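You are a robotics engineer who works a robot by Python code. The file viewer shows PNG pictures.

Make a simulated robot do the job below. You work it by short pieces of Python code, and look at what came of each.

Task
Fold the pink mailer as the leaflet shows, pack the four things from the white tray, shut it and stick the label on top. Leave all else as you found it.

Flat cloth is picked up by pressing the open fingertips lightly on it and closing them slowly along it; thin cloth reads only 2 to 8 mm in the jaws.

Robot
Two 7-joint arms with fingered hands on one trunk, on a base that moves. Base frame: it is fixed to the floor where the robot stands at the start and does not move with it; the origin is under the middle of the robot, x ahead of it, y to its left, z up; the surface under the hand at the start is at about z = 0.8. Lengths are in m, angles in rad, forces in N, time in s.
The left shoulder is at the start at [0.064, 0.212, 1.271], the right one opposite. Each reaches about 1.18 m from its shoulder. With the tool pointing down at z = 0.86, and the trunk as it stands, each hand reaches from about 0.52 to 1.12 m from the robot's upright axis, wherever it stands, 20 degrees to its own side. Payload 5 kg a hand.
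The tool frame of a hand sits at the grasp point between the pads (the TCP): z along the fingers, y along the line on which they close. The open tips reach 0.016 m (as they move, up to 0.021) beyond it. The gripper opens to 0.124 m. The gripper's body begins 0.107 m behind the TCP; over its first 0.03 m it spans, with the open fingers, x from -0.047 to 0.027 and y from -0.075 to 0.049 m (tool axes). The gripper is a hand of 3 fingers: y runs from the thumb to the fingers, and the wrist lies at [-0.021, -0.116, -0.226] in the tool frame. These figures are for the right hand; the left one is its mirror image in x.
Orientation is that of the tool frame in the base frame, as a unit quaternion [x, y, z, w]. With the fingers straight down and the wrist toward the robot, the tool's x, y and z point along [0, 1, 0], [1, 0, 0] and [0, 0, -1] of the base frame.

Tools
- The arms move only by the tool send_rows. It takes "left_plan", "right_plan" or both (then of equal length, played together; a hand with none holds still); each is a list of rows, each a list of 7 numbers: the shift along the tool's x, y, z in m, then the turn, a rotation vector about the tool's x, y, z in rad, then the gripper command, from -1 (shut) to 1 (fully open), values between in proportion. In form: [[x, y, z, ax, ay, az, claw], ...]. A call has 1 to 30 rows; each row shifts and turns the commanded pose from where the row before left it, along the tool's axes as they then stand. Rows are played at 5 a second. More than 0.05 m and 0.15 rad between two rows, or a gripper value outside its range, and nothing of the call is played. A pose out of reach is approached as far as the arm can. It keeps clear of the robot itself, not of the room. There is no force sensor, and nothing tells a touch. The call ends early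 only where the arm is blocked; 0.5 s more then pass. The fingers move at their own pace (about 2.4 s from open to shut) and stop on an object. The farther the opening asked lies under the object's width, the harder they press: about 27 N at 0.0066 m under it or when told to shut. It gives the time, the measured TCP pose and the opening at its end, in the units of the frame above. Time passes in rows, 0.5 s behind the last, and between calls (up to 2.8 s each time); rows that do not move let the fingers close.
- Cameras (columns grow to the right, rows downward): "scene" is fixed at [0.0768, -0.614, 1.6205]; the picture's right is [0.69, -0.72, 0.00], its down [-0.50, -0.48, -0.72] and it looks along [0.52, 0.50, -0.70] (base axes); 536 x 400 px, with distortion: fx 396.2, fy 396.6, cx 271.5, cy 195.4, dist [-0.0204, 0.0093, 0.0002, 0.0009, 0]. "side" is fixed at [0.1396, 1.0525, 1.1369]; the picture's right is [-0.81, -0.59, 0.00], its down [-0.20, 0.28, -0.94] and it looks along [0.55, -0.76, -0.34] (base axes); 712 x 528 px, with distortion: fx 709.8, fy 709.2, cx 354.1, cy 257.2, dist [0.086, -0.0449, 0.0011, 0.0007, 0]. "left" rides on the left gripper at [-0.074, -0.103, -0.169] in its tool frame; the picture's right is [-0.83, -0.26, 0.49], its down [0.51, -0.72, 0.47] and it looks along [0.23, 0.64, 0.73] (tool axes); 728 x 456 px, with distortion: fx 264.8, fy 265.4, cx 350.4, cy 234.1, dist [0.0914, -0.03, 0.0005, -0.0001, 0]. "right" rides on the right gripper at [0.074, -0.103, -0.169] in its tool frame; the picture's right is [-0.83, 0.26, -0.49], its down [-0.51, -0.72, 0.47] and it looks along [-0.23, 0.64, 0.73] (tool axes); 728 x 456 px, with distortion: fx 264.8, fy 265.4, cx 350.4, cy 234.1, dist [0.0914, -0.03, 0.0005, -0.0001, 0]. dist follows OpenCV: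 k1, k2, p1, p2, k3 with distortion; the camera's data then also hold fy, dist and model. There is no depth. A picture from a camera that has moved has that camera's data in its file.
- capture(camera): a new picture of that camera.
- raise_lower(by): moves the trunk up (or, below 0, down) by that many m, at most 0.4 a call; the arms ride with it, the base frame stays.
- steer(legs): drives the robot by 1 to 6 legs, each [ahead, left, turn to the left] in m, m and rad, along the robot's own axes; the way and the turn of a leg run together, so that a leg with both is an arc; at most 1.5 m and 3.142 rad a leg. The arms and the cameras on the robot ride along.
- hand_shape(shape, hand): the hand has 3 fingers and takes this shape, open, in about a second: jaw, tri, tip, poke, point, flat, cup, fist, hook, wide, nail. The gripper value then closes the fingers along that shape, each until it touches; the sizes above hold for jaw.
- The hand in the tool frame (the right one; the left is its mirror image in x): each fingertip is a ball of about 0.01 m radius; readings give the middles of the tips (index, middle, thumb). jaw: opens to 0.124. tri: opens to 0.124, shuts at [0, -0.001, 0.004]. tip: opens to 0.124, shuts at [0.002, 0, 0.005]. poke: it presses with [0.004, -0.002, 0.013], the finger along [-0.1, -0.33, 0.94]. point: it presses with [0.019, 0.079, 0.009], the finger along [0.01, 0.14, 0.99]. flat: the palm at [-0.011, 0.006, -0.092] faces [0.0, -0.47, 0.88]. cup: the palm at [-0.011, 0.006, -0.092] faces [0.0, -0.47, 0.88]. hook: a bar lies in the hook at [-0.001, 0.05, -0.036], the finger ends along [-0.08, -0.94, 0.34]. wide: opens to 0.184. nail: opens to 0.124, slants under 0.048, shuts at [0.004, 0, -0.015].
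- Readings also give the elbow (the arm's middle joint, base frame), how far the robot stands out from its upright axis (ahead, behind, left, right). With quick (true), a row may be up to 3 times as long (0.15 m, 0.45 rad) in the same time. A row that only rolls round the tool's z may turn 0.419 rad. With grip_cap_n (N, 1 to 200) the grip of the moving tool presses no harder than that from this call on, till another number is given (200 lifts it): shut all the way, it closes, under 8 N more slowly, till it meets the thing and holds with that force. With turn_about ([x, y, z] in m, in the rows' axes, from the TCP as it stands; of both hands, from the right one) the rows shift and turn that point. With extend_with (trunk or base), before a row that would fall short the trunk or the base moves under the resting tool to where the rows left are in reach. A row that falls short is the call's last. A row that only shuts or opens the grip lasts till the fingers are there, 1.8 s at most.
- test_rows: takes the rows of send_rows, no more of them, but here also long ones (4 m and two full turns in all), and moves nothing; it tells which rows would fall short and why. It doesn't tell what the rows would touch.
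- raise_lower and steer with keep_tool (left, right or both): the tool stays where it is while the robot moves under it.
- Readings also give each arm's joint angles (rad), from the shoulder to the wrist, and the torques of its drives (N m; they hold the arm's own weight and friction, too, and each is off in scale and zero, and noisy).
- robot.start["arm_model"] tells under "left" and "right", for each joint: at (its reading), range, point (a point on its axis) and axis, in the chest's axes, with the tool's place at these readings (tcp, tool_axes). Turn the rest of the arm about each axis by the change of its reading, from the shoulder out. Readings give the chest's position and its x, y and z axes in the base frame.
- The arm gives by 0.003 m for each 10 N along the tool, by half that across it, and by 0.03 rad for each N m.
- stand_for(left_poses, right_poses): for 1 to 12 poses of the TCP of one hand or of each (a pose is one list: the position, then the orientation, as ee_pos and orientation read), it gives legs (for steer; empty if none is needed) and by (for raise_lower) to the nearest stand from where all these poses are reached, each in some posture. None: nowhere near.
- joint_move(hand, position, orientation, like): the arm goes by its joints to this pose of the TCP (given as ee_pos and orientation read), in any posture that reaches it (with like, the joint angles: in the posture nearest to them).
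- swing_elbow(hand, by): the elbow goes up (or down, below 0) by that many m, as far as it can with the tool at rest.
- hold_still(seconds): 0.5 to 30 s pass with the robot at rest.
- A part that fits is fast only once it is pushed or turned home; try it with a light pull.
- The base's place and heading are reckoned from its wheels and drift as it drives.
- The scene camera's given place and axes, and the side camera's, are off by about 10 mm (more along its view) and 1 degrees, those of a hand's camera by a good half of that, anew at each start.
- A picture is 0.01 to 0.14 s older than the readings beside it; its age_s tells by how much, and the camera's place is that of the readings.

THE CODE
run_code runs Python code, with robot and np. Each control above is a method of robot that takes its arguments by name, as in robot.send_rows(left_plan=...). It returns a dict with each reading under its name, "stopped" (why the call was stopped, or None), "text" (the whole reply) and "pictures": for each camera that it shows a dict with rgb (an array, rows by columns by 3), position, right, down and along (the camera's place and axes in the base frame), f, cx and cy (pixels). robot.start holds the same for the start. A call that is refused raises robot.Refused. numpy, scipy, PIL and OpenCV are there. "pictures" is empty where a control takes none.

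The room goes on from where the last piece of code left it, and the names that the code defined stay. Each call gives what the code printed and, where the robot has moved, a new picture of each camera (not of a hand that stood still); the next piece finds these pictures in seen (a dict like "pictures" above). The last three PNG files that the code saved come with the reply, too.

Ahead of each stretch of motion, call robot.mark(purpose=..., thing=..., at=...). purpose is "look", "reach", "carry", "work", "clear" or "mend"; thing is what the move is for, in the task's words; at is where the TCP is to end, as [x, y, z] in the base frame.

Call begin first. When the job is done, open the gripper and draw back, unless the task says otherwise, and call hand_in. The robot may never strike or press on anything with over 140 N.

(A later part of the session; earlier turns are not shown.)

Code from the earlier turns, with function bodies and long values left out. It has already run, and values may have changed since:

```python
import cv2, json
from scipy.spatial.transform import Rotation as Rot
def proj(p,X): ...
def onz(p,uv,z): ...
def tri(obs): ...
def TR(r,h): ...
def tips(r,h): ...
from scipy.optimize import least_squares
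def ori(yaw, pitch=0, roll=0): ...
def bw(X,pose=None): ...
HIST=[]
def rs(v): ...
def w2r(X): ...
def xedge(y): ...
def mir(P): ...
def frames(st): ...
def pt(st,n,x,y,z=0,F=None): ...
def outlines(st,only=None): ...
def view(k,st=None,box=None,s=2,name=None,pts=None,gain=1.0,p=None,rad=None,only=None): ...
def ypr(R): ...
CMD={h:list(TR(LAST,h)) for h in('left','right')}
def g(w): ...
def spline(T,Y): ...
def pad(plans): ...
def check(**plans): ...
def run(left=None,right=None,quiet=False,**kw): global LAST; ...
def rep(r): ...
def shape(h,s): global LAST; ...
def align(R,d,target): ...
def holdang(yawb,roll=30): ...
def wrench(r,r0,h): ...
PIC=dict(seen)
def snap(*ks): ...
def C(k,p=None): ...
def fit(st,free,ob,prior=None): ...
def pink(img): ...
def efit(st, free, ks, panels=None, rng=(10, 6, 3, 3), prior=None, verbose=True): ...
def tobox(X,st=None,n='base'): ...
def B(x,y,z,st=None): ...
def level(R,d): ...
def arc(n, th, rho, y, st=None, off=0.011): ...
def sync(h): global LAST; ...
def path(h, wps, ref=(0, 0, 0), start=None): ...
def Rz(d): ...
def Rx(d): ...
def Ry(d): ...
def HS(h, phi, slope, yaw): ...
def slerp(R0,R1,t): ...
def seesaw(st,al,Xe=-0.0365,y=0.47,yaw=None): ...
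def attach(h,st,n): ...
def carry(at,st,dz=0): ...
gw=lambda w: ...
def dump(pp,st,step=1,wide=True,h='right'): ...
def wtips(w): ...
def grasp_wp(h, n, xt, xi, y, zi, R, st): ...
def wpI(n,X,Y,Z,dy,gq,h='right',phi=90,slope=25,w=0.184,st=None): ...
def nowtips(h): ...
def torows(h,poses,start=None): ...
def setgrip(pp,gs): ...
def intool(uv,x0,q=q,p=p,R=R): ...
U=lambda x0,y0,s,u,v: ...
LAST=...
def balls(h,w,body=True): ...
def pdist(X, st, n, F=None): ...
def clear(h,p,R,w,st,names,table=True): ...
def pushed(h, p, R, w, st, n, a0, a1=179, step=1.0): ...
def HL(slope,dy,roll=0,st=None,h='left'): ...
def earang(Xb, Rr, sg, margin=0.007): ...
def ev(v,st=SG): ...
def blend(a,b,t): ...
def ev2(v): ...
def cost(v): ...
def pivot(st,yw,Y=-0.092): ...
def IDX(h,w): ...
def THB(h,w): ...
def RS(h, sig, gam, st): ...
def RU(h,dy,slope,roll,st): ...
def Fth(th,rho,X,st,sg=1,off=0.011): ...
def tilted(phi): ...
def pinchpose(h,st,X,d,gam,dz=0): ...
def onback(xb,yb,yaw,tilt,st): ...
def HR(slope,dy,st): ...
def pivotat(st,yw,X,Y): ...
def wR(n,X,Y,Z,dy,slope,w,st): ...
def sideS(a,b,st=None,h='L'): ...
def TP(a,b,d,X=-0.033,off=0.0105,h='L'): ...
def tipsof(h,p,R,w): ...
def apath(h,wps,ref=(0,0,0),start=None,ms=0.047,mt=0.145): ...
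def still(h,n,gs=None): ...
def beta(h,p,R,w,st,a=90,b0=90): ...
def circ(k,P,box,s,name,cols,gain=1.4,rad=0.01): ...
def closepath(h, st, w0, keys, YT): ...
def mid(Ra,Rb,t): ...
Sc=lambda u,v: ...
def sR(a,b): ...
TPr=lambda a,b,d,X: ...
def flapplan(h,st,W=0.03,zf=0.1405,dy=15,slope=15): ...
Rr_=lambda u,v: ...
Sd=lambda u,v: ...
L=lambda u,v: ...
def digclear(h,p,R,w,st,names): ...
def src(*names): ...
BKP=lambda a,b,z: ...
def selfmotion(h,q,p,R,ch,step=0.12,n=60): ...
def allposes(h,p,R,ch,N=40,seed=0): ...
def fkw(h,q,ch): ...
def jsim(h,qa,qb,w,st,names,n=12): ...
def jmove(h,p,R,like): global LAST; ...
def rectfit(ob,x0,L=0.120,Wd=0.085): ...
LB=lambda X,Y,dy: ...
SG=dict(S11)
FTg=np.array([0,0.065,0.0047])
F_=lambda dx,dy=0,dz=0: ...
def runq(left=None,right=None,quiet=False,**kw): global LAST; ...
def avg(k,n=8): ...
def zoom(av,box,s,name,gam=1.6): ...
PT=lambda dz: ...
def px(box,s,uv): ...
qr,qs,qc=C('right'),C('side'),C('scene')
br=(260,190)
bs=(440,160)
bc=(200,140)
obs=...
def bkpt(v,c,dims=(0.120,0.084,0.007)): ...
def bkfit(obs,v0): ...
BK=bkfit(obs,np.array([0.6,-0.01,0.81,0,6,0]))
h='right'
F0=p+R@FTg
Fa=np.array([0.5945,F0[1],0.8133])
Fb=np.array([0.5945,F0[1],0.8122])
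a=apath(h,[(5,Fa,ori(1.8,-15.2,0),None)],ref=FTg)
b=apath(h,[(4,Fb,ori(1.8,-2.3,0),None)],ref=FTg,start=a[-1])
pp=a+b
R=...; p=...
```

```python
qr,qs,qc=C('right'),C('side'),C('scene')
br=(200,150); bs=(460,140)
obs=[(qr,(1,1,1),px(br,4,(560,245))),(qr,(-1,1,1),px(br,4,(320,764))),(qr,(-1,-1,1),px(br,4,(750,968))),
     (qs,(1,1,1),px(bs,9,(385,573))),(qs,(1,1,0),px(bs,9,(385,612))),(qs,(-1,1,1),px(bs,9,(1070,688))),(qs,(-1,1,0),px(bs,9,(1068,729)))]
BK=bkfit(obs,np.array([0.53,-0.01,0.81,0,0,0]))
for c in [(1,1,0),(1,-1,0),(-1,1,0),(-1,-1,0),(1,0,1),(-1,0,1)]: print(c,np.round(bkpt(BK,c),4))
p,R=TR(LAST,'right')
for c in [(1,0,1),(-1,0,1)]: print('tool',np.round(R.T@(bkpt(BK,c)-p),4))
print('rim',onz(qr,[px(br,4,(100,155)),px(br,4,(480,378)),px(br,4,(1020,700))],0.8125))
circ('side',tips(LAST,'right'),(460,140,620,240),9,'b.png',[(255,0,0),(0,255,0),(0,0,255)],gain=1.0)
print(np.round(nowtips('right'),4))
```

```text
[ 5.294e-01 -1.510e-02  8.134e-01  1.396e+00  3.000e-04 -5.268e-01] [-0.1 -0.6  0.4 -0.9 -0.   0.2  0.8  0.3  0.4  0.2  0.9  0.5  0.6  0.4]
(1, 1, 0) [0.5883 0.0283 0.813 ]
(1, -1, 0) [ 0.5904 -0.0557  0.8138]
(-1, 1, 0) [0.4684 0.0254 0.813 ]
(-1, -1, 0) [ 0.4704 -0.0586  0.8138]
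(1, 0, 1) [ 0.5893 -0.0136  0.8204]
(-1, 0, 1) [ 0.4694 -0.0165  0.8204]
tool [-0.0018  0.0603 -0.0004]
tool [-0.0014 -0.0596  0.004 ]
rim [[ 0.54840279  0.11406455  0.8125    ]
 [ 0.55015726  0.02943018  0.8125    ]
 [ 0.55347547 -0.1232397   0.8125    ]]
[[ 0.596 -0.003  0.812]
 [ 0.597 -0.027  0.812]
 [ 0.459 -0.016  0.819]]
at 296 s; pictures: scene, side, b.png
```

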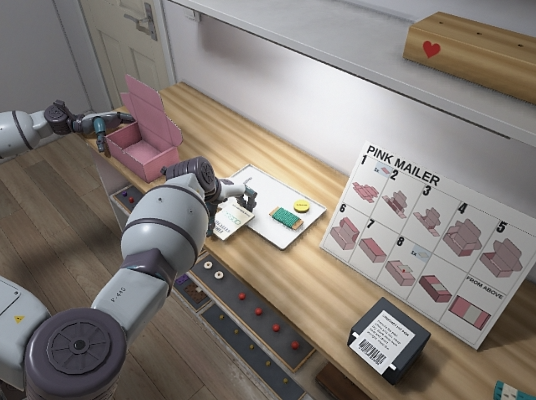

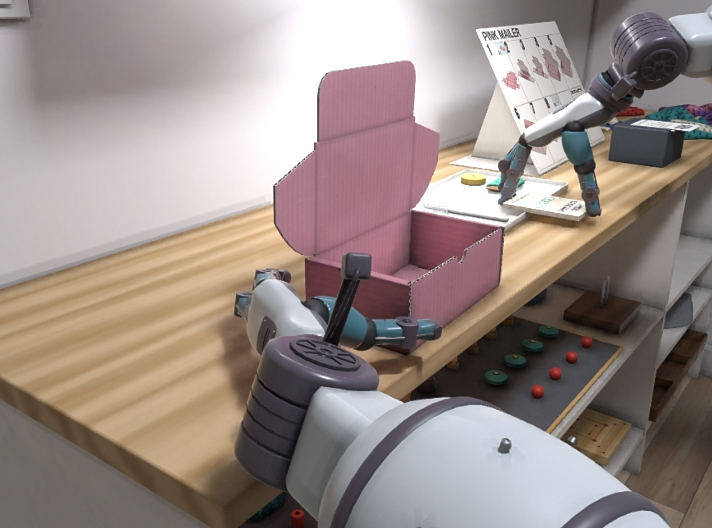

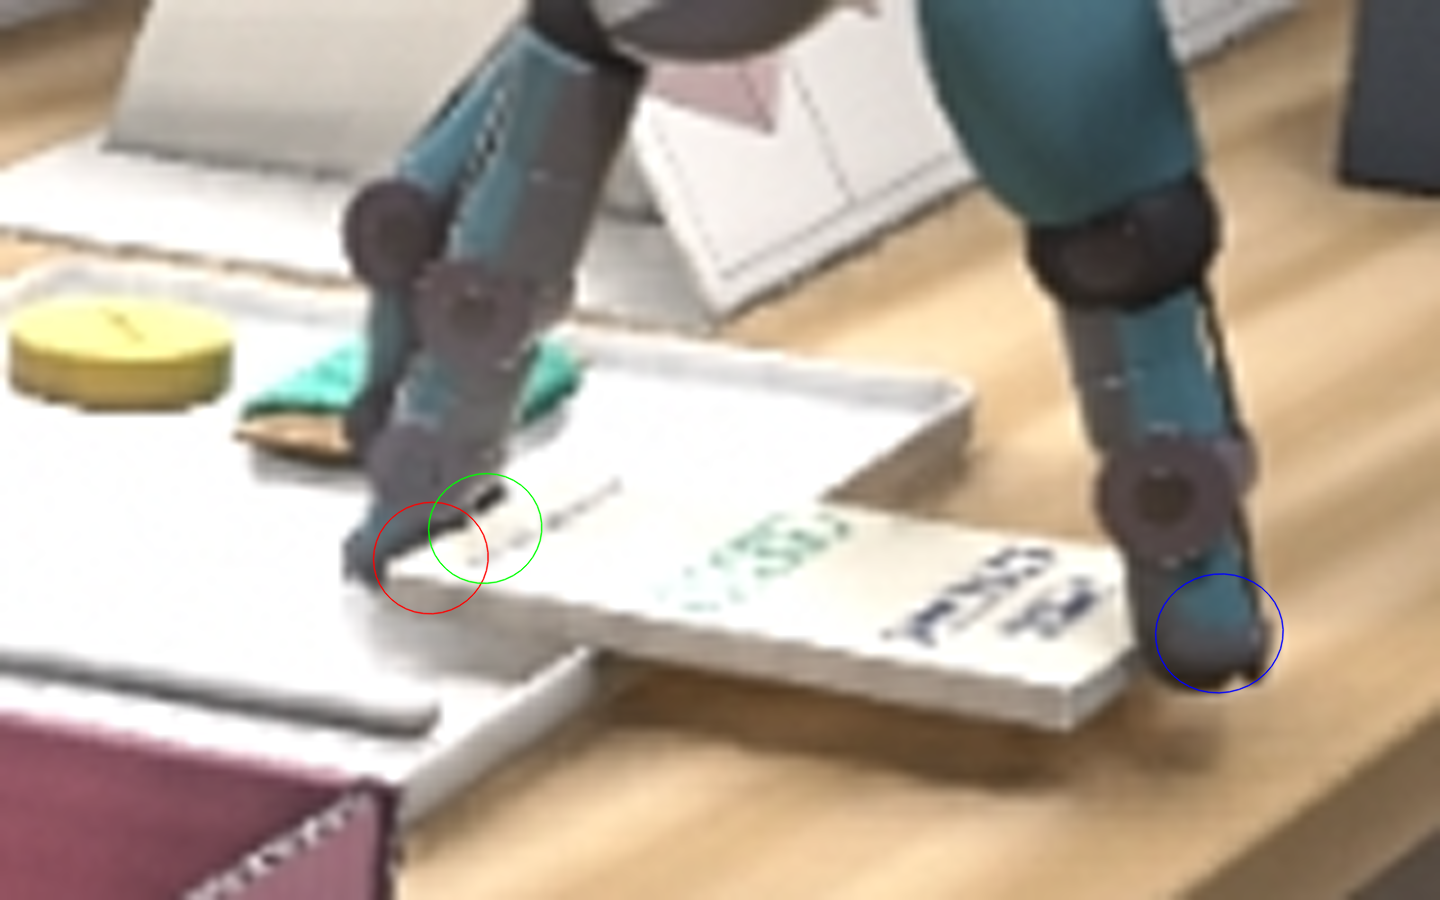

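```python
h='right'
y0=CMD[h][0][1]
a=apath(h,[(1,(0.534,y0,0.8222),ori(1.8,-2.3,0),None),(3,(0.580,y0+0.003,0.8225),ori(1.8,-2.2,0),None)])
p,R,_=a[-1]; F=p+R@FTg
b=apath(h,[(2,F+[0,0,-0.0005],ori(1.8,1.6,0),None)],ref=FTg,start=a[-1])
b=b+[b[-1]]
c=apath(h,[(3,(0.580,y0+0.003,0.842),ori(1.8,0.5,0),None)],start=b[-1])
pp=a+b+c
for p,R,gg in pp: print(np.round(p,4),np.round(ypr(R),1),round((gg+1)*0.092,4),np.round(p+np.array(LAST['right_fingertips'])@R.T,4).tolist())
robot.mark(purpose='reach',thing='booklet',at=[float(v) for v in pp[-1][0]])
r=run(right=pp)
P0={k:r['pictures'][k] for k in r['pictures']}
snap()
view('right',box=(200,150,500,440),s=4,name='a.png')
view('side',box=(440,130,600,230),s=9,name='b.png')
```

```text
[ 0.534  -0.0141  0.8222] [ 1.8 -2.3  0. ] 0.108 [[0.6003, -0.0038, 0.8144], [0.6009, -0.0282, 0.8143], [0.4646, -0.0164, 0.822]]
[ 0.5476 -0.0134  0.8224] [ 1.8 -2.3 -0. ] 0.108 [[0.6138, -0.0031, 0.8146], [0.6145, -0.0275, 0.8145], [0.4782, -0.0157, 0.8221]]
[ 0.5674 -0.012   0.8225] [ 1.8 -2.2  0. ] 0.108 [[0.6336, -0.0017, 0.8148], [0.6343, -0.0261, 0.8147], [0.4979, -0.0143, 0.8222]]
[ 0.58   -0.0111  0.8225] [ 1.8 -2.2 -0. ] 0.108 [[0.6463, -0.0008, 0.8148], [0.6469, -0.0252, 0.8147], [0.5106, -0.0134, 0.8222]]
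[ 0.5798 -0.0111  0.82  ] [ 1.8 -0.2  0. ] 0.108 [[0.6463, -0.0008, 0.8146], [0.6469, -0.0252, 0.8145], [0.5104, -0.0134, 0.8172]]
[ 0.5797 -0.0111  0.8177] [1.8 1.6 0. ] 0.108 [[0.6463, -0.0008, 0.8145], [0.647, -0.0252, 0.8144], [0.5104, -0.0134, 0.8128]]
[ 0.5797 -0.0111  0.8177] [1.8 1.6 0. ] 0.108 [[0.6463, -0.0008, 0.8145], [0.647, -0.0252, 0.8144], [0.5104, -0.0134, 0.8128]]
[ 0.5798 -0.0111  0.8253] [1.8 1.3 0. ] 0.108 [[0.6464, -0.0008, 0.8216], [0.647, -0.0252, 0.8215], [0.5105, -0.0134, 0.8207]]
[ 0.5799 -0.0111  0.8355] [1.8 0.8 0. ] 0.108 [[0.6465, -0.0008, 0.8313], [0.6472, -0.0252, 0.8312], [0.5106, -0.0134, 0.8316]]
[ 0.58   -0.0111  0.842 ] [1.8 0.5 0. ] 0.108 [[0.6466, -0.0008, 0.8375], [0.6472, -0.0252, 0.8374], [0.5107, -0.0134, 0.8384]]
t 298.1 chest [-0.1341, 0.3479, 1.2779]
left wide pos [0.5314 0.5051 0.8346] ypr [  1.2   0.2 -75.9] dev mm [-0.1  0.2 -0.4] deg [ 0.14 -0.05 -0.12] w 0.1599
   tips [[-0.009, 0.0892, -0.0079], [0.0158, 0.0901, -0.0066], [0.0011, -0.0911, -0.009]] world [[0.6204, 0.5127, 0.8453], [0.6212, 0.5175, 0.821], [0.4401, 0.5119, 0.8356]]
   q [0.581, 0.63, -0.307, 1.635, 1.848, -0.632, 0.166] tau [24.42, 22.79, 11.27, 14.33, 1.1, 0.88, -0.18] elbow [-0.0181, 0.8306, 0.8834]
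right wide pos [ 0.5801 -0.0101  0.8435] ypr [ 1.6  0.8 -0. ] dev mm [0.1 1.  1.5] deg [-0.   -0.31 -0.18] w 0.1128
   tips [[0.0079, 0.0664, 0.0045], [-0.0161, 0.0657, 0.0055], [-0.0001, -0.0694, 0.003]] world [[0.6463, -0.0003, 0.8399], [0.6463, -0.0243, 0.8389], [0.5108, -0.0122, 0.8395]]
   q [1.218, 1.049, -0.99, 1.777, 0.773, -0.998, 0.728] tau [31.44, 13.71, 14.01, 5.76, -0.72, 1.46, -0.43] elbow [0.0862, -0.2665, 1.098]
at 298 s; pictures: scene, right, side, a.png, b.png
```

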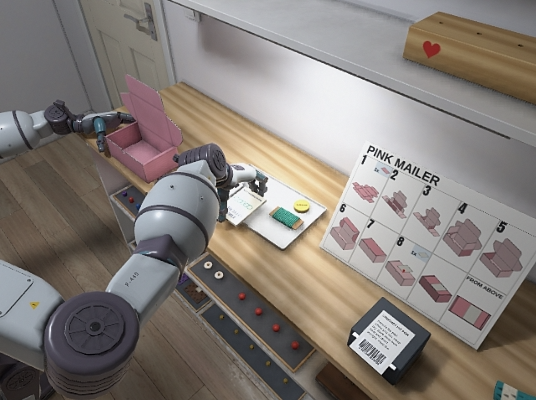

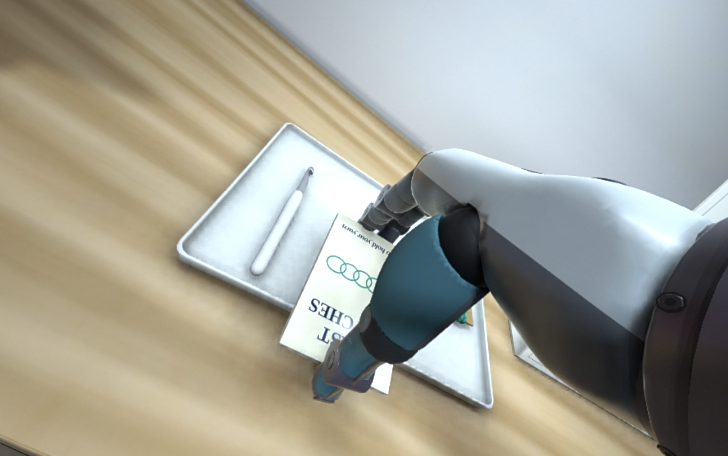

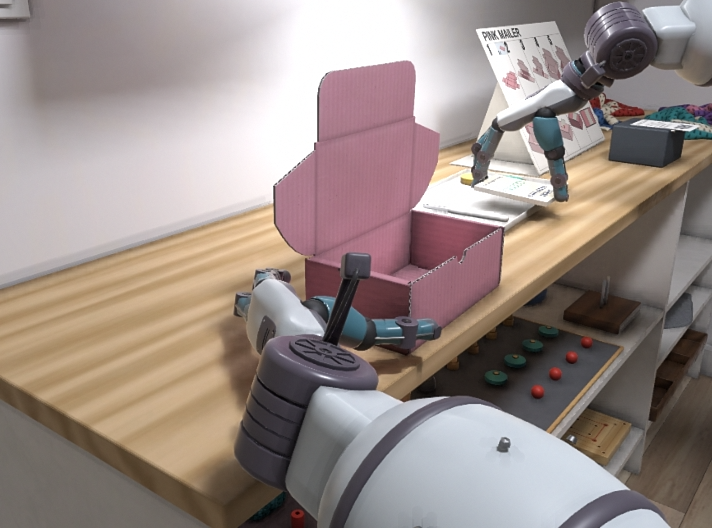

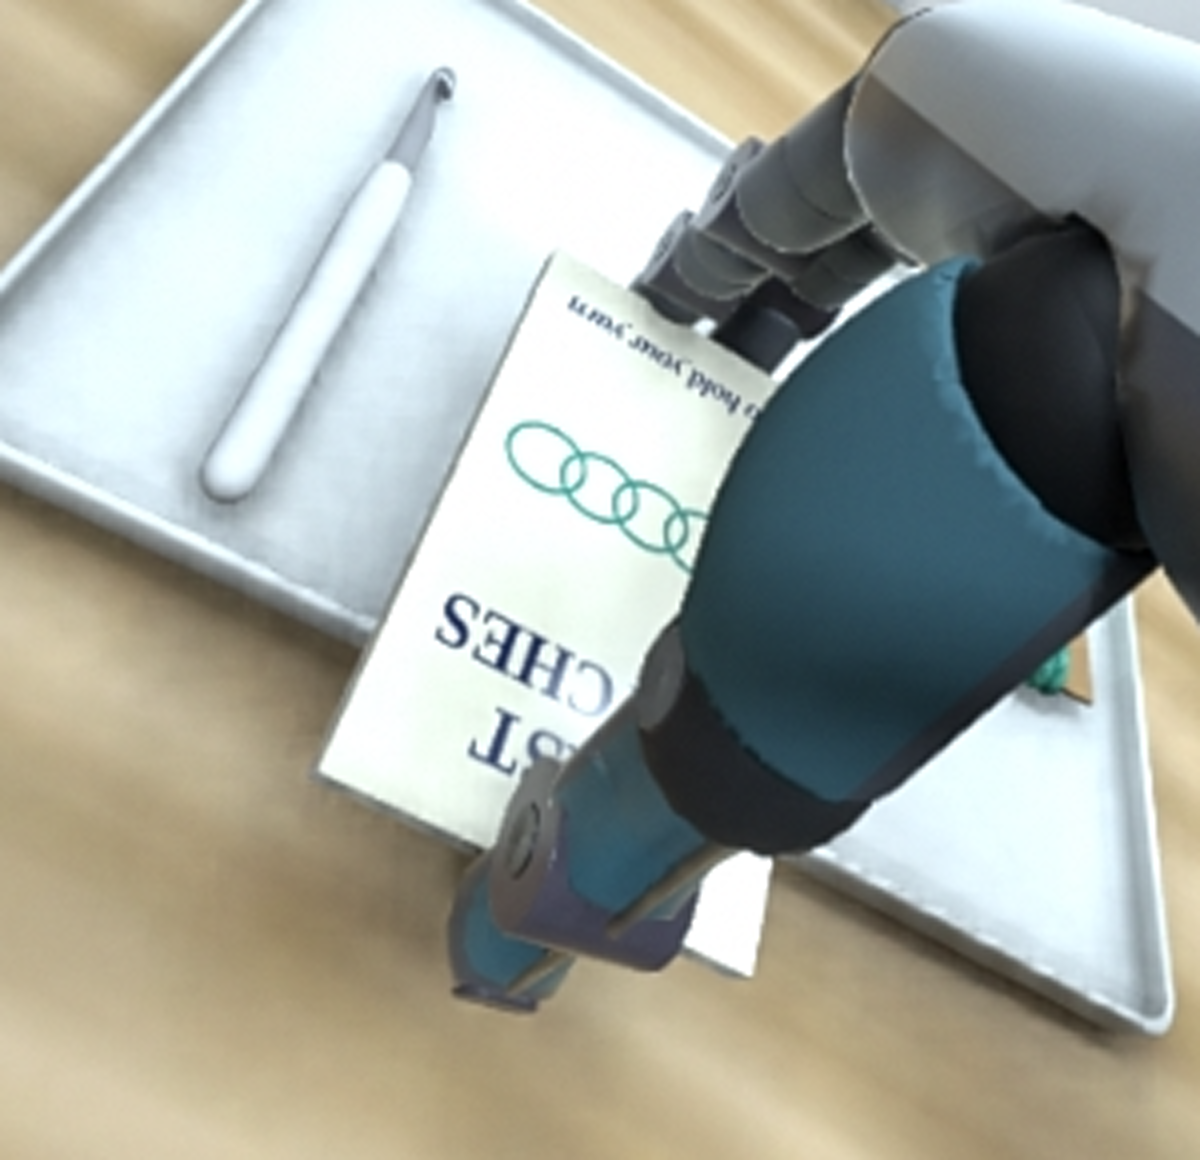

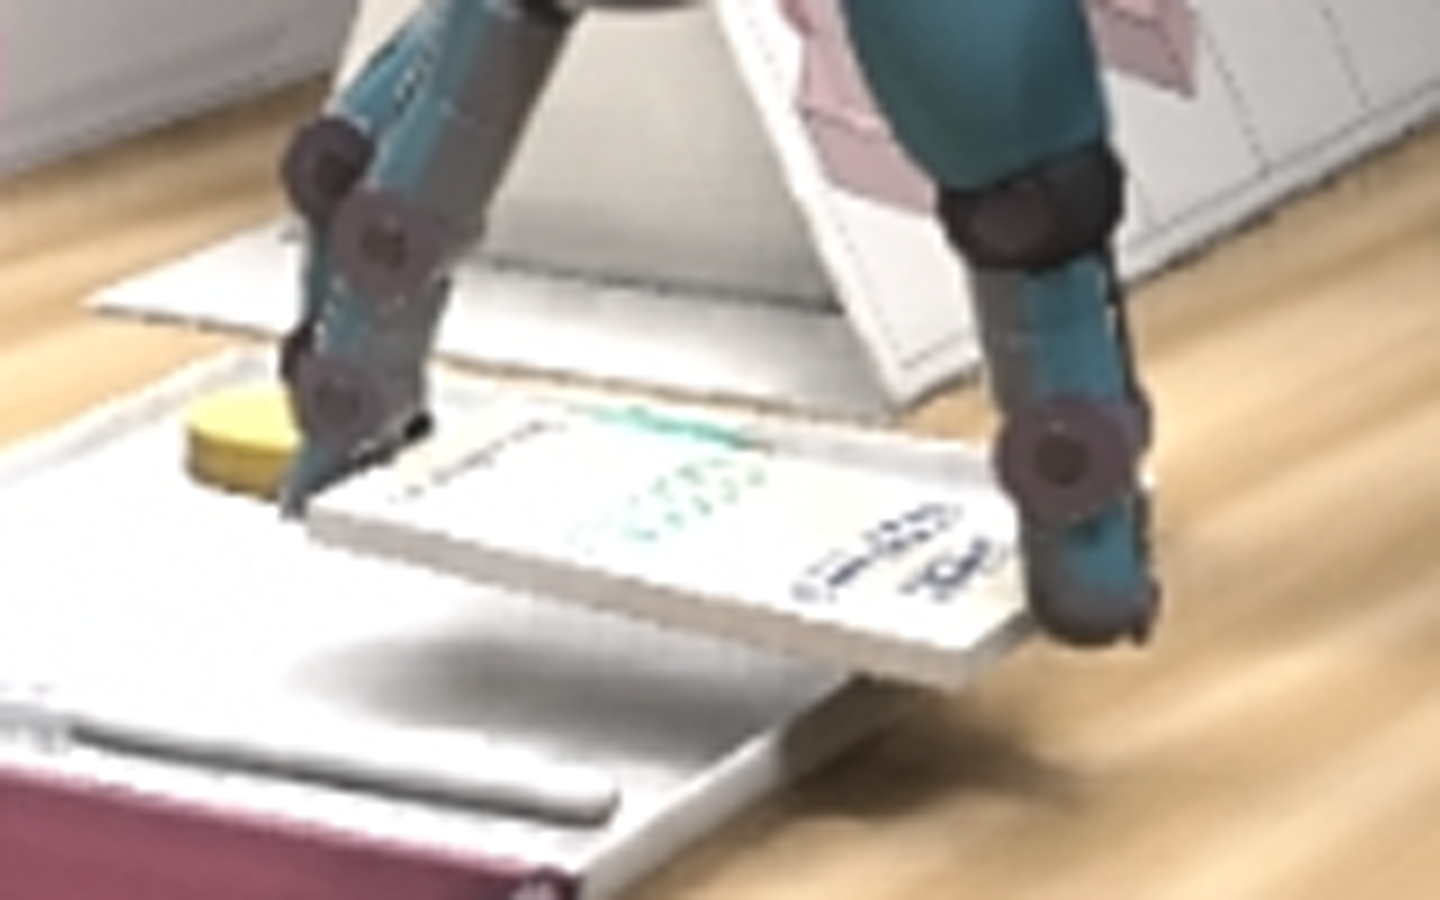

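```python
qr,qs,qc=C('right'),C('side'),C('scene')
br=(200,150); bs=(440,130)
obs=[(qr,(1,1,1),px(br,4,(557,250))),(qr,(-1,1,1),px(br,4,(320,770))),(qr,(-1,-1,1),px(br,4,(754,974))),
     (qs,(1,1,1),px(bs,9,(308,503))),(qs,(1,1,0),px(bs,9,(308,541))),(qs,(-1,1,1),px(bs,9,(962,652))),(qs,(-1,1,0),px(bs,9,(960,692)))]
BK=bkfit(obs,np.array([0.58,-0.01,0.83,0,0,0]))
p,R=TR(LAST,'right')
for c in [(1,0,1),(-1,0,1),(0,1,1),(0,-1,1)]: print('tool',np.round(R.T@(bkpt(BK,c)-p),4))
A0=PIC['right']['rgb'].copy()
snap()
A1=PIC['right']['rgb']
def shift(a,b,box):
    ga=cv2.cvtColor(a,cv2.COLOR_RGB2GRAY).astype(np.float32); gb=cv2.cvtColor(b,cv2.COLOR_RGB2GRAY).astype(np.float32)
    x0,y0,x1,y1=box; W=np.array([[1,0,x0],[0,1,y0]],np.float32)
    _,W=cv2.findTransformECC(ga[y0:y1,x0:x1],gb,W,cv2.MOTION_TRANSLATION,(3,100,1e-6),None,3); return np.round(W[:,2]-[x0,y0],2)
BOXES={'near':(300,295,335,345),'mid':(322,252,365,285),'far':(338,220,356,236)}
for nm,im in [('prev call',HIST[-2]['pictures'].get('right')),('end of call',P0['right']),('two before',HIST[-3]['pictures'].get('right'))]:
    if im is not None: print(nm,{k:shift(im['rgb'],A1,b).tolist() for k,b in BOXES.items()})
print('snap before',{k:shift(A0,A1,b).tolist() for k,b in BOXES.items()})
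print(robot.capture(camera='right')['text'][:300])
print('rim',onz(qr,[px(br,4,(0,450)),px(br,4,(370,622)),px(br,4,(840,855))],0.8125))
```

```text
[ 0.5798 -0.0133  0.8319  1.646  -3.4678 -2.101 ] [ 0.4 -0.8  0.  -0.4 -0.  -0.1  0.9  0.6  0.4  0.5  0.7  0.2  0.2  0.1]
tool [-0.0029  0.0591  0.0018]
tool [-0.003  -0.0608  0.0073]
tool [ 0.039  -0.0008  0.0061]
tool [-0.0449 -0.0009  0.003 ]
Traceback (most recent call last):
  File "code213", line 16, in <module>
    for nm,im in [('prev call',HIST[-2]['pictures'].get('right')),('end of call',P0['right']),('two before',HIST[-3]['pictures'].get('right'))]:
                                                                                 ~~^^^^^^^^^
KeyError: 'right'
at 298 s; pictures: none, as the robot has not moved
```

```python
print('snap before',{k:shift(A0,A1,b).tolist() for k,b in BOXES.items()})
print(list(seen.keys()), [ (k,seen[k].get('age_s')) for k in seen])
print(robot.capture(camera='right')['text'][:600])
print('rim',onz(qr,[px(br,4,(0,450)),px(br,4,(370,622)),px(br,4,(840,855))],0.8125))
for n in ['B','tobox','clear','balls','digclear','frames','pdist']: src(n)
print(SG)
```

```text
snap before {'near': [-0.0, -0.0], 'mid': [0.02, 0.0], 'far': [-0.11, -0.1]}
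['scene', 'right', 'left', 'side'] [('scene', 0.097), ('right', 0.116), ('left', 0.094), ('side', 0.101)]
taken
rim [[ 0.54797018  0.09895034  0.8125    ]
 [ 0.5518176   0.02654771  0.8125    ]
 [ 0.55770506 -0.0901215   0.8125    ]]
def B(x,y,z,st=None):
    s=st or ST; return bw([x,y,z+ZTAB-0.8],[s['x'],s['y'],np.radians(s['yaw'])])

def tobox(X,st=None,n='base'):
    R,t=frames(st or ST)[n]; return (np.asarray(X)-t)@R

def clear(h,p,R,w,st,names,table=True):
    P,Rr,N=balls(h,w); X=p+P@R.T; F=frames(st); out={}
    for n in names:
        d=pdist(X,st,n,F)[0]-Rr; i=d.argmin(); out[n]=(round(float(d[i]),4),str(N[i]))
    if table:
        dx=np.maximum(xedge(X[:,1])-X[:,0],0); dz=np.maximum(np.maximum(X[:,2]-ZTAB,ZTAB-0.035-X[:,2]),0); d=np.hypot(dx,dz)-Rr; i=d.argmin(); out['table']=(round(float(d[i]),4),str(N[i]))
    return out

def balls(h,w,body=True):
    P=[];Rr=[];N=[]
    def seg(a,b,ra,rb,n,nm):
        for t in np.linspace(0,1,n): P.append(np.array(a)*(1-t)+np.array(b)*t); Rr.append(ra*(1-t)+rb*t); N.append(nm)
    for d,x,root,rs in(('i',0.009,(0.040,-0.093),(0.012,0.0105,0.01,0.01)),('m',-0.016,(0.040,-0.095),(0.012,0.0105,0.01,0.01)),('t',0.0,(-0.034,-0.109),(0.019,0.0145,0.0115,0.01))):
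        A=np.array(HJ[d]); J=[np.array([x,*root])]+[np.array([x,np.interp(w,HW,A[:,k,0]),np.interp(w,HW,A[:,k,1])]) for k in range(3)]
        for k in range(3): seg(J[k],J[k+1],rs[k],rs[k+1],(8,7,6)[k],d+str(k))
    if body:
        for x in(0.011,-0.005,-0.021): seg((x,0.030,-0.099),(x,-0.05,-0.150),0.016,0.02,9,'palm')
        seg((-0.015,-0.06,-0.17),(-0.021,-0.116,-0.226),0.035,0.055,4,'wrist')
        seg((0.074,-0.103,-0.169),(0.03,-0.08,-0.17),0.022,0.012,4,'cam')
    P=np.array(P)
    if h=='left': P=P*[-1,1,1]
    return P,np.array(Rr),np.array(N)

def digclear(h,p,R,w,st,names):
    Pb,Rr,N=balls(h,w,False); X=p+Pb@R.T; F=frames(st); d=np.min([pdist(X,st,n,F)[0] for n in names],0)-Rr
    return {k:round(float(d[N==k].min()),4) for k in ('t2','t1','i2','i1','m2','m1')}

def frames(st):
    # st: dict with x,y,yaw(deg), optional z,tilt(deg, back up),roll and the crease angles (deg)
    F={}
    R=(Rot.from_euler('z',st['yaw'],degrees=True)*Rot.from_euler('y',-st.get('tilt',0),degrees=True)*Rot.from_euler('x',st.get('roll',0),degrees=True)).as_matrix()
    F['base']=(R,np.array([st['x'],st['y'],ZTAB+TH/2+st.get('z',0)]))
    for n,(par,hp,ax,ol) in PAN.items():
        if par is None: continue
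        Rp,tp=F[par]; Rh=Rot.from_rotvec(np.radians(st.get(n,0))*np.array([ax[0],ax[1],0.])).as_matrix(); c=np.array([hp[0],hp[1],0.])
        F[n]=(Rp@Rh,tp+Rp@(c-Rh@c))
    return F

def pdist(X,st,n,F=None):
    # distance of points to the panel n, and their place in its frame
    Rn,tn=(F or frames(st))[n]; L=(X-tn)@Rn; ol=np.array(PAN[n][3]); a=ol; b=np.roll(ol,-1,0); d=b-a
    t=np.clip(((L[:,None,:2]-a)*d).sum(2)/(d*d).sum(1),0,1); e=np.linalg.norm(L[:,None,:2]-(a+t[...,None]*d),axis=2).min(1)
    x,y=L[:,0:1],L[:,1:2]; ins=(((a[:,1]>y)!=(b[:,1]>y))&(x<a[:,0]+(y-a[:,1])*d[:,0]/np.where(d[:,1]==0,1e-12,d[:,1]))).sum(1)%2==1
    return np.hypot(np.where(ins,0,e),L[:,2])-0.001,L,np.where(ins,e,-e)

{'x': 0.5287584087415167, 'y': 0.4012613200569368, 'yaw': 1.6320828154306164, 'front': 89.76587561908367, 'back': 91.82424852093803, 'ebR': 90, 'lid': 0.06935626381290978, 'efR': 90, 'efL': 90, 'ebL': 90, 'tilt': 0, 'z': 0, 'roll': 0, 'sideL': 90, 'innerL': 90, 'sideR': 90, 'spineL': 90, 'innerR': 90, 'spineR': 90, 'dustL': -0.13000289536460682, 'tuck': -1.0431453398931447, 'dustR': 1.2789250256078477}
at 298 s; pictures: none, as the robot has not moved
```

```python
h='right'; st=SG
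PN=['front','back','lid','tuck','dustR','dustL','sideR','innerR','innerL','sideL']
def RB(yaw,pitch=0,lean=0,st=None):
    # hand down, heading yaw (box frame), lean>0 takes the wrist toward the robot (about the box's Y)
    st=st or SG
    return (Rot.from_euler('z',st['yaw'],degrees=True)*Rot.from_euler('y',-lean,degrees=True)).as_matrix()@ori(yaw,pitch,0)
def worst(h,pp,w,st,names,extra=None,every=1):
    F=frames(st)
    for i,(p,R,gg) in enumerate(pp):
        if i%every and i!=len(pp)-1: continue
        c=clear(h,p,R,w(i) if callable(w) else w,st,names,table=False); k=sorted(c,key=lambda n:c[n][0])[:3]
        s=''
        if extra is not None:
            X=p+extra@R.T; d={n:pdist(X,st,n,F)[0].min() for n in names}; n=min(d,key=d.get); s=' load %s %.4f zmin %.4f'%(n,d[n],X[:,2].min())
        print(i,np.round(p,3),np.round(ypr(R),0),[(n,)+c[n] for n in k],s)
BKP=np.array([[x,y,z+(-0.04*y)] for x in np.linspace(-0.045,0.039,8) for y in np.linspace(-0.061,0.059,11) for z in (0.004,0.011)])
Rend=RB(90,-1.5,6.0); print(ypr(Rend), Rend@[-0.021,-0.116,-0.226])
pend=B(-0.010,-0.005,0.8205,st)
pp=apath(h,[(3,(0.555,0.02,0.885),ori(22,0,0),None),(5,(0.505,0.19,0.922),RB(62,-1,4),None),(5,B(-0.014,-0.022,0.918,st),RB(89,-1.5,6),None),(2,B(-0.011,-0.005,0.900,st),Rend,None)])
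worst(h,pp,0.118,st,PN,BKP)
dn=apath(h,[(4,pend,Rend,None)],start=pp[-1])
worst(h,dn,0.118,st,PN,BKP); worst(h,dn,0.132,st,PN,BKP)
check(right=pp+dn)
```

```text
[91.63208282 -1.5        -6.        ] [ 8.76661923e-05 -1.10086422e-01  2.29899917e-01]
0 [ 0.573 -0.004  0.855] [7. 0. 0.] [('dustR', 0.2092, 'cam'), ('sideR', 0.255, 'cam'), ('lid', 0.2575, 'cam')]  load dustR 0.2151 zmin 0.8407
1 [0.564 0.007 0.872] [15.  0.  0.] [('dustR', 0.2, 'palm'), ('sideR', 0.2531, 'i2'), ('back', 0.2571, 'i2')]  load dustR 0.1912 zmin 0.8582
2 [0.555 0.02  0.885] [22. -0.  0.] [('dustR', 0.1792, 'i0'), ('sideR', 0.2311, 'i2'), ('back', 0.2349, 'i2')]  load dustR 0.1685 zmin 0.8716
3 [0.547 0.038 0.892] [29.  0. -0.] [('dustR', 0.1536, 'i1'), ('sideR', 0.206, 'i2'), ('back', 0.2095, 'i2')]  load dustR 0.1454 zmin 0.8784
4 [0.537 0.063 0.897] [36.  0. -1.] [('dustR', 0.1224, 'i1'), ('sideR', 0.175, 'i2'), ('back', 0.1787, 'i2')]  load dustR 0.1196 zmin 0.8832
5 [0.528 0.091 0.902] [43.  1. -1.] [('dustR', 0.0901, 'i1'), ('sideR', 0.1411, 'i2'), ('back', 0.1463, 'i2')]  load dustR 0.0966 zmin 0.8868
6 [0.519 0.121 0.906] [50.  1. -2.] [('dustR', 0.0588, 'm0'), ('sideR', 0.1077, 'i2'), ('innerR', 0.114, 'i2')]  load dustR 0.0814 zmin 0.8900
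7 [0.512 0.149 0.91 ] [56.  1. -3.] [('dustR', 0.0295, 'm0'), ('sideR', 0.0783, 'i2'), ('innerR', 0.0844, 'i2')]  load dustR 0.0631 zmin 0.8937
8 [0.507 0.173 0.915] [61.  1. -3.] [('dustR', 0.0203, 'm0'), ('sideR', 0.0569, 'i2'), ('innerR', 0.0624, 'i2')]  load dustR 0.0424 zmin 0.8985
9 [0.505 0.19  0.922] [64.  1. -4.] [('dustR', 0.0247, 'm1'), ('sideR', 0.0473, 'i2'), ('lid', 0.0506, 'm0')]  load dustR 0.0253 zmin 0.9052
10 [0.505 0.202 0.933] [66.  1. -4.] [('dustR', 0.0269, 'm1'), ('lid', 0.0412, 'm0'), ('tuck', 0.0453, 'm0')]  load dustR 0.0180 zmin 0.9163
11 [0.505 0.214 0.95 ] [68.  1. -4.] [('dustR', 0.029, 'm1'), ('lid', 0.0352, 'm1'), ('tuck', 0.0373, 'm0')]  load dustR 0.0180 zmin 0.9332
12 [0.505 0.225 0.972] [69.  1. -4.] [('dustR', 0.031, 'm2'), ('lid', 0.033, 'm1'), ('tuck', 0.033, 'm0')]  load dustR 0.0183 zmin 0.9554
13 [0.505 0.235 0.999] [71.  0. -4.] [('tuck', 0.032, 'm1'), ('lid', 0.0337, 'm2'), ('dustR', 0.0343, 'm2')]  load dustR 0.0250 zmin 0.9824
14 [0.505 0.244 1.03 ] [73.  0. -4.] [('tuck', 0.0328, 'm1'), ('lid', 0.0448, 'm2'), ('dustR', 0.0491, 'm2')]  load tuck 0.0300 zmin 1.0136
15 [0.506 0.253 1.065] [74.  0. -5.] [('tuck', 0.0343, 'm2'), ('lid', 0.0711, 'm2'), ('dustR', 0.0773, 'm2')]  load tuck 0.0270 zmin 1.0485
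16 [0.506 0.261 1.103] [75.  0. -5.] [('tuck', 0.0486, 'm2'), ('lid', 0.105, 'm2'), ('dustR', 0.1126, 'm2')]  load tuck 0.0462 zmin 1.0866
17 [0.506 0.269 1.144] [77.  0. -5.] [('tuck', 0.0801, 'm2'), ('lid', 0.1432, 'm2'), ('dustR', 0.152, 'm2')]  load tuck 0.0799 zmin 1.1273
18 [0.507 0.276 1.187] [78. -0. -5.] [('tuck', 0.1189, 'm2'), ('lid', 0.1845, 'm2'), ('dustR', 0.194, 'm2')]  load tuck 0.1206 zmin 1.1701
19 [0.507 0.283 1.231] [79. -0. -5.] [('tuck', 0.161, 'm2'), ('lid', 0.2277, 'm2'), ('dustR', 0.238, 'm2')]  load tuck 0.1643 zmin 1.2144
20 [0.507 0.29  1.276] [80. -0. -5.] [('tuck', 0.2049, 'm2'), ('lid', 0.2722, 'm2'), ('dustR', 0.2831, 'm2')]  load tuck 0.2092 zmin 1.2598
21 [0.508 0.296 1.322] [81. -0. -5.] [('tuck', 0.2498, 'm2'), ('lid', 0.3174, 'm2'), ('dustR', 0.3288, 'm2')]  load tuck 0.2546 zmin 1.3057
22 [0.508 0.302 1.368] [82. -0. -5.] [('tuck', 0.2948, 'm2'), ('lid', 0.3627, 'm2'), ('dustR', 0.3745, 'm2')]  load tuck 0.3001 zmin 1.3515
23 [0.509 0.308 1.413] [83. -1. -6.] [('tuck', 0.3394, 'm2'), ('lid', 0.4075, 'm2'), ('dustR', 0.4197, 'm2')]  load tuck 0.3449 zmin 1.3967
24 [0.509 0.314 1.457] [84. -1. -6.] [('tuck', 0.383, 'm2'), ('lid', 0.4512, 'm2'), ('dustR', 0.4639, 'm2')]  load tuck 0.3886 zmin 1.4408
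25 [0.51  0.319 1.5  ] [85. -1. -6.] [('tuck', 0.4251, 'm2'), ('lid', 0.4933, 'm2'), ('dustR', 0.5064, 'm2')]  load tuck 0.4306 zmin 1.4832
26 [0.51  0.325 1.54 ] [85. -1. -6.] [('tuck', 0.465, 'm2'), ('lid', 0.5332, 'm2'), ('dustR', 0.5468, 'm2')]  load tuck 0.4705 zmin 1.5235
27 [0.511 0.331 1.577] [86. -1. -6.] [('tuck', 0.5022, 'm2'), ('lid', 0.5704, 'm2'), ('dustR', 0.5846, 'm2')]  load tuck 0.5076 zmin 1.5610
28 [0.511 0.337 1.612] [87. -1. -6.] [('tuck', 0.5361, 'm2'), ('lid', 0.6045, 'm2'), ('dustL', 0.6178, 'm2')]  load tuck 0.5415 zmin 1.5953
29 [0.512 0.343 1.642] [88. -1. -6.] [('tuck', 0.5664, 'm2'), ('lid', 0.6347, 'm2'), ('dustL', 0.6469, 'm2')]  load tuck 0.5716 zmin 1.6258
30 [0.513 0.35  1.668] [88. -1. -6.] [('tuck', 0.5923, 'm2'), ('lid', 0.6606, 'm2'), ('dustL', 0.6718, 'm2')]  load tuck 0.5974 zmin 1.6519
31 [0.513 0.356 1.689] [89. -1. -6.] [('tuck', 0.6133, 'm2'), ('lid', 0.6817, 'm2'), ('dustL', 0.692, 'm2')]  load tuck 0.6183 zmin 1.6732
32 [0.514 0.364 1.705] [89. -1. -6.] [('tuck', 0.629, 'm2'), ('lid', 0.6974, 'm2'), ('dustL', 0.7069, 'm2')]  load tuck 0.6339 zmin 1.6891
33 [0.515 0.371 1.715] [90. -1. -6.] [('tuck', 0.6388, 'm2'), ('lid', 0.7071, 'm2'), ('dustL', 0.716, 'm2')]  load tuck 0.6435 zmin 1.6991
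34 [0.515 0.379 1.719] [91. -1. -6.] [('tuck', 0.6421, 'm2'), ('lid', 0.7105, 'm2'), ('dustL', 0.7187, 'm2')]  load tuck 0.6467 zmin 1.7025
35 [0.517 0.389 1.71 ] [91. -1. -6.] [('tuck', 0.6336, 'm2'), ('lid', 0.702, 'm2'), ('dustL', 0.7096, 'm2')]  load tuck 0.6381 zmin 1.6943
36 [0.518 0.396 1.7  ] [92. -1. -6.] [('tuck', 0.6239, 'm2'), ('lid', 0.6922, 'm2'), ('dustL', 0.6995, 'm2')]  load tuck 0.6283 zmin 1.6846
0 [0.518 0.396 1.684] [92. -1. -6.] [('tuck', 0.607, 'm2'), ('lid', 0.6754, 'm2'), ('dustL', 0.6826, 'm2')]  load tuck 0.6115 zmin 1.6678
1 [0.518 0.396 1.659] [92. -1. -6.] [('tuck', 0.5822, 'm2'), ('lid', 0.6506, 'm2'), ('dustL', 0.6579, 'm2')]  load tuck 0.5868 zmin 1.6429
2 [0.519 0.396 1.635] [92. -1. -6.] [('tuck', 0.5584, 'm2'), ('lid', 0.6268, 'm2'), ('dustL', 0.6341, 'm2')]  load tuck 0.5630 zmin 1.6191
3 [0.519 0.396 1.621] [92. -1. -6.] [('tuck', 0.5445, 'm2'), ('lid', 0.6129, 'm2'), ('dustL', 0.6202, 'm2')]  load tuck 0.5492 zmin 1.6051
0 [0.518 0.396 1.684] [92. -1. -6.] [('tuck', 0.61, 'm2'), ('lid', 0.6784, 'm2'), ('dustL', 0.6854, 'm2')]  load tuck 0.6115 zmin 1.6678
1 [0.518 0.396 1.659] [92. -1. -6.] [('tuck', 0.5852, 'm2'), ('lid', 0.6536, 'm2'), ('dustL', 0.6606, 'm2')]  load tuck 0.5868 zmin 1.6429
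2 [0.519 0.396 1.635] [92. -1. -6.] [('tuck', 0.5614, 'm2'), ('lid', 0.6298, 'm2'), ('dustL', 0.6368, 'm2')]  load tuck 0.5630 zmin 1.6191
3 [0.519 0.396 1.621] [92. -1. -6.] [('tuck', 0.5476, 'm2'), ('lid', 0.6159, 'm2'), ('dustL', 0.6229, 'm2')]  load tuck 0.5492 zmin 1.6051
right rows 41 max step 0.046 turn 0.132 ik err 0.0199 margin 0.02 elbow [0.29 0.09 1.53] q [ 2.52  0.15 -0.98  0.81  1.92 -1.85 -0.62]
right hand would fall short: row 17, 18 (row 17: joint 6 at its end (1 is at the shoulder); short by 0.01 m and 0.0 rad; another posture of the arm reaches the last pose; with extend_with the robot looks for a place from which the rows are in reach)
right fingertips at the last pose, as now bent (base frame): [[0.51, 0.463, 1.614], [0.534, 0.464, 1.616], [0.521, 0.327, 1.62]]
at 298 s; pictures: scene, side
```

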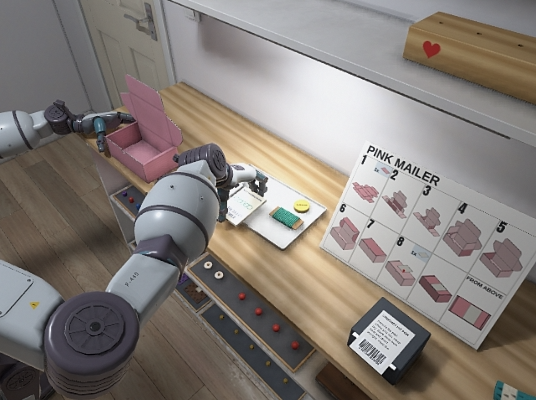

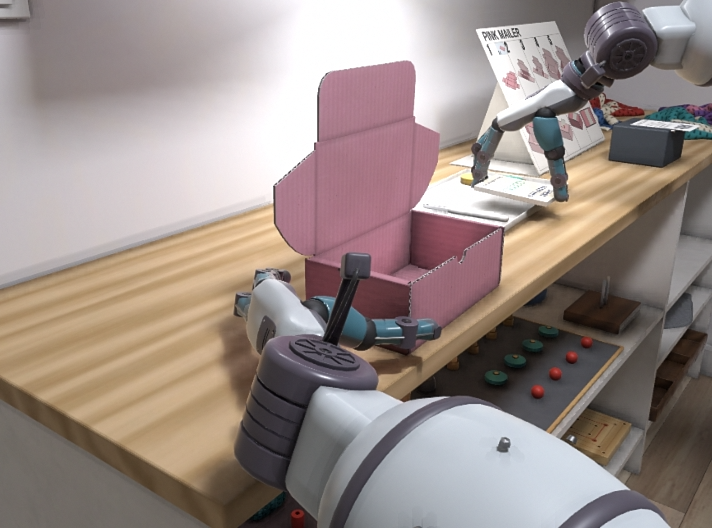

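```python
pend=B(-0.009,-0.005,0.020,st); print(pend)
pp=apath(h,[(3,(0.555,0.02,0.885),ori(22,0,0),None),(5,(0.503,0.18,0.920),RB(64,-1,4),None),(5,B(-0.014,-0.024,0.118,st),RB(89,-1.5,6),None),(2,B(-0.010,-0.005,0.100,st),Rend,None)])
worst(h,pp,0.118,st,PN,BKP)
dn=apath(h,[(4,pend,Rend,None)],start=pp[-1])
worst(h,dn,0.118,st,PN,BKP); worst(h,dn,0.132,st,PN,BKP)
print(clear(h,pend,Rend,0.132,st,PN))
check(right=pp+dn)
```

```text
[0.51990447 0.39600702 0.8205    ]
0 [ 0.574 -0.004  0.854] [7. 0. 0.] [('dustR', 0.2089, 'cam'), ('sideR', 0.2548, 'cam'), ('lid', 0.2573, 'cam')]  load dustR 0.2154 zmin 0.8406
1 [0.564 0.007 0.872] [14.  0.  0.] [('dustR', 0.2003, 'palm'), ('sideR', 0.2537, 'i2'), ('back', 0.2576, 'i2')]  load dustR 0.1917 zmin 0.8580
2 [0.555 0.02  0.885] [22. -0.  0.] [('dustR', 0.1792, 'i0'), ('sideR', 0.2311, 'i2'), ('back', 0.2349, 'i2')]  load dustR 0.1685 zmin 0.8716
3 [0.545 0.038 0.894] [29.  0. -0.] [('dustR', 0.1533, 'i1'), ('sideR', 0.2058, 'i2'), ('back', 0.2093, 'i2')]  load dustR 0.1452 zmin 0.8799
4 [0.534 0.061 0.902] [37.  0. -1.] [('dustR', 0.123, 'i1'), ('sideR', 0.1758, 'i2'), ('back', 0.1797, 'i2')]  load dustR 0.1206 zmin 0.8874
5 [0.523 0.089 0.909] [45.  1. -1.] [('dustR', 0.0922, 'i2'), ('sideR', 0.1432, 'i2'), ('back', 0.1495, 'i2')]  load dustR 0.1001 zmin 0.8939
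6 [0.513 0.119 0.915] [53.  1. -2.] [('dustR', 0.0592, 'm0'), ('sideR', 0.1102, 'i2'), ('innerR', 0.1164, 'i2')]  load dustR 0.0855 zmin 0.8990
7 [0.506 0.15  0.919] [60.  1. -3.] [('dustR', 0.0325, 'm0'), ('sideR', 0.079, 'i2'), ('innerR', 0.0849, 'i2')]  load dustR 0.0625 zmin 0.9022
8 [0.503 0.18  0.92 ] [66.  1. -4.] [('dustR', 0.0292, 'm1'), ('sideR', 0.0522, 'i2'), ('innerR', 0.0572, 'i2')]  load dustR 0.0334 zmin 0.9033
9 [0.504 0.213 0.92 ] [71.  0. -4.] [('sideR', 0.0323, 'i2'), ('innerR', 0.0346, 'i2'), ('dustR', 0.0349, 'm0')]  load dustR 0.0227 zmin 0.9032
10 [0.505 0.251 0.92 ] [76.  0. -5.] [('innerR', 0.0339, 'm2'), ('sideR', 0.0364, 'm2'), ('lid', 0.0397, 'm0')]  load dustR 0.0248 zmin 0.9032
11 [0.508 0.29  0.92 ] [81. -0. -5.] [('lid', 0.0424, 'm2'), ('tuck', 0.0448, 'palm'), ('front', 0.0462, 'i2')]  load lid 0.0256 zmin 0.9031
12 [0.511 0.327 0.919] [86. -1. -6.] [('lid', 0.0436, 'm2'), ('tuck', 0.0438, 'palm'), ('sideR', 0.0448, 't2')]  load lid 0.0256 zmin 0.9031
13 [0.513 0.357 0.919] [89. -1. -6.] [('sideR', 0.0332, 't2'), ('innerR', 0.0343, 't2'), ('tuck', 0.0424, 'palm')]  load lid 0.0252 zmin 0.9029
14 [0.515 0.377 0.918] [91. -1. -6.] [('innerR', 0.0334, 't2'), ('sideR', 0.0351, 't2'), ('tuck', 0.0407, 'palm')]  load lid 0.0240 zmin 0.9025
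15 [0.518 0.389 0.91 ] [91. -1. -6.] [('innerR', 0.0298, 't2'), ('sideR', 0.0335, 't2'), ('tuck', 0.0358, 'wrist')]  load front 0.0220 zmin 0.8941
16 [0.519 0.396 0.9  ] [92. -1. -6.] [('innerR', 0.0266, 't2'), ('tuck', 0.0309, 'wrist'), ('sideR', 0.0316, 't2')]  load front 0.0164 zmin 0.8846
0 [0.519 0.396 0.884] [92. -1. -6.] [('innerR', 0.0178, 't2'), ('sideR', 0.0241, 't2'), ('tuck', 0.0258, 'wrist')]  load front 0.0126 zmin 0.8676
1 [0.519 0.396 0.858] [92. -1. -6.] [('innerR', 0.0165, 't2'), ('innerL', 0.0193, 'm1'), ('tuck', 0.0195, 'wrist')]  load front 0.0128 zmin 0.8426
2 [0.52  0.396 0.834] [92. -1. -6.] [('innerL', 0.0151, 'm1'), ('innerR', 0.0165, 't2'), ('tuck', 0.0169, 'wrist')]  load front 0.0130 zmin 0.8186
3 [0.52  0.396 0.821] [92. -1. -6.] [('innerL', 0.0139, 'm0'), ('tuck', 0.0148, 'wrist'), ('innerR', 0.0165, 't2')]  load front 0.0131 zmin 0.8046
0 [0.519 0.396 0.884] [92. -1. -6.] [('innerR', 0.0127, 't2'), ('sideR', 0.0185, 't2'), ('innerL', 0.0199, 'm2')]  load front 0.0126 zmin 0.8676
1 [0.519 0.396 0.858] [92. -1. -6.] [('innerR', 0.0094, 't2'), ('innerL', 0.0143, 'm1'), ('sideR', 0.0159, 't2')]  load front 0.0128 zmin 0.8426
2 [0.52  0.396 0.834] [92. -1. -6.] [('innerR', 0.0094, 't2'), ('innerL', 0.0116, 'm1'), ('sideR', 0.0159, 't2')]  load front 0.0130 zmin 0.8186
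3 [0.52  0.396 0.821] [92. -1. -6.] [('innerR', 0.0094, 't2'), ('innerL', 0.0104, 'm0'), ('tuck', 0.0148, 'wrist')]  load front 0.0131 zmin 0.8046
{'front': (0.0259, 'i0'), 'back': (0.0426, 'm2'), 'lid': (0.0269, 'wrist'), 'tuck': (0.0148, 'wrist'), 'dustR': (0.0309, 'wrist'), 'dustL': (0.0487, 'm0'), 'sideR': (0.0159, 't2'), 'innerR': (0.0094, 't2'), 'innerL': (0.0104, 'm0'), 'sideL': (0.0169, 'm0'), 'table': (0.0062, 'i2')}
right rows 21 max step 0.039 turn 0.139 ik err 0.0000 margin 0.61 elbow [ 0.25 -0.07  1.04] q [ 1.42  0.51 -1.23  1.61  1.38 -1.07 -0.71]
every row is in reach
right fingertips at the last pose, as now bent (base frame): [[0.511, 0.462, 0.813], [0.535, 0.463, 0.815], [0.522, 0.326, 0.819]]
at 298 s; pictures: scene, side
```

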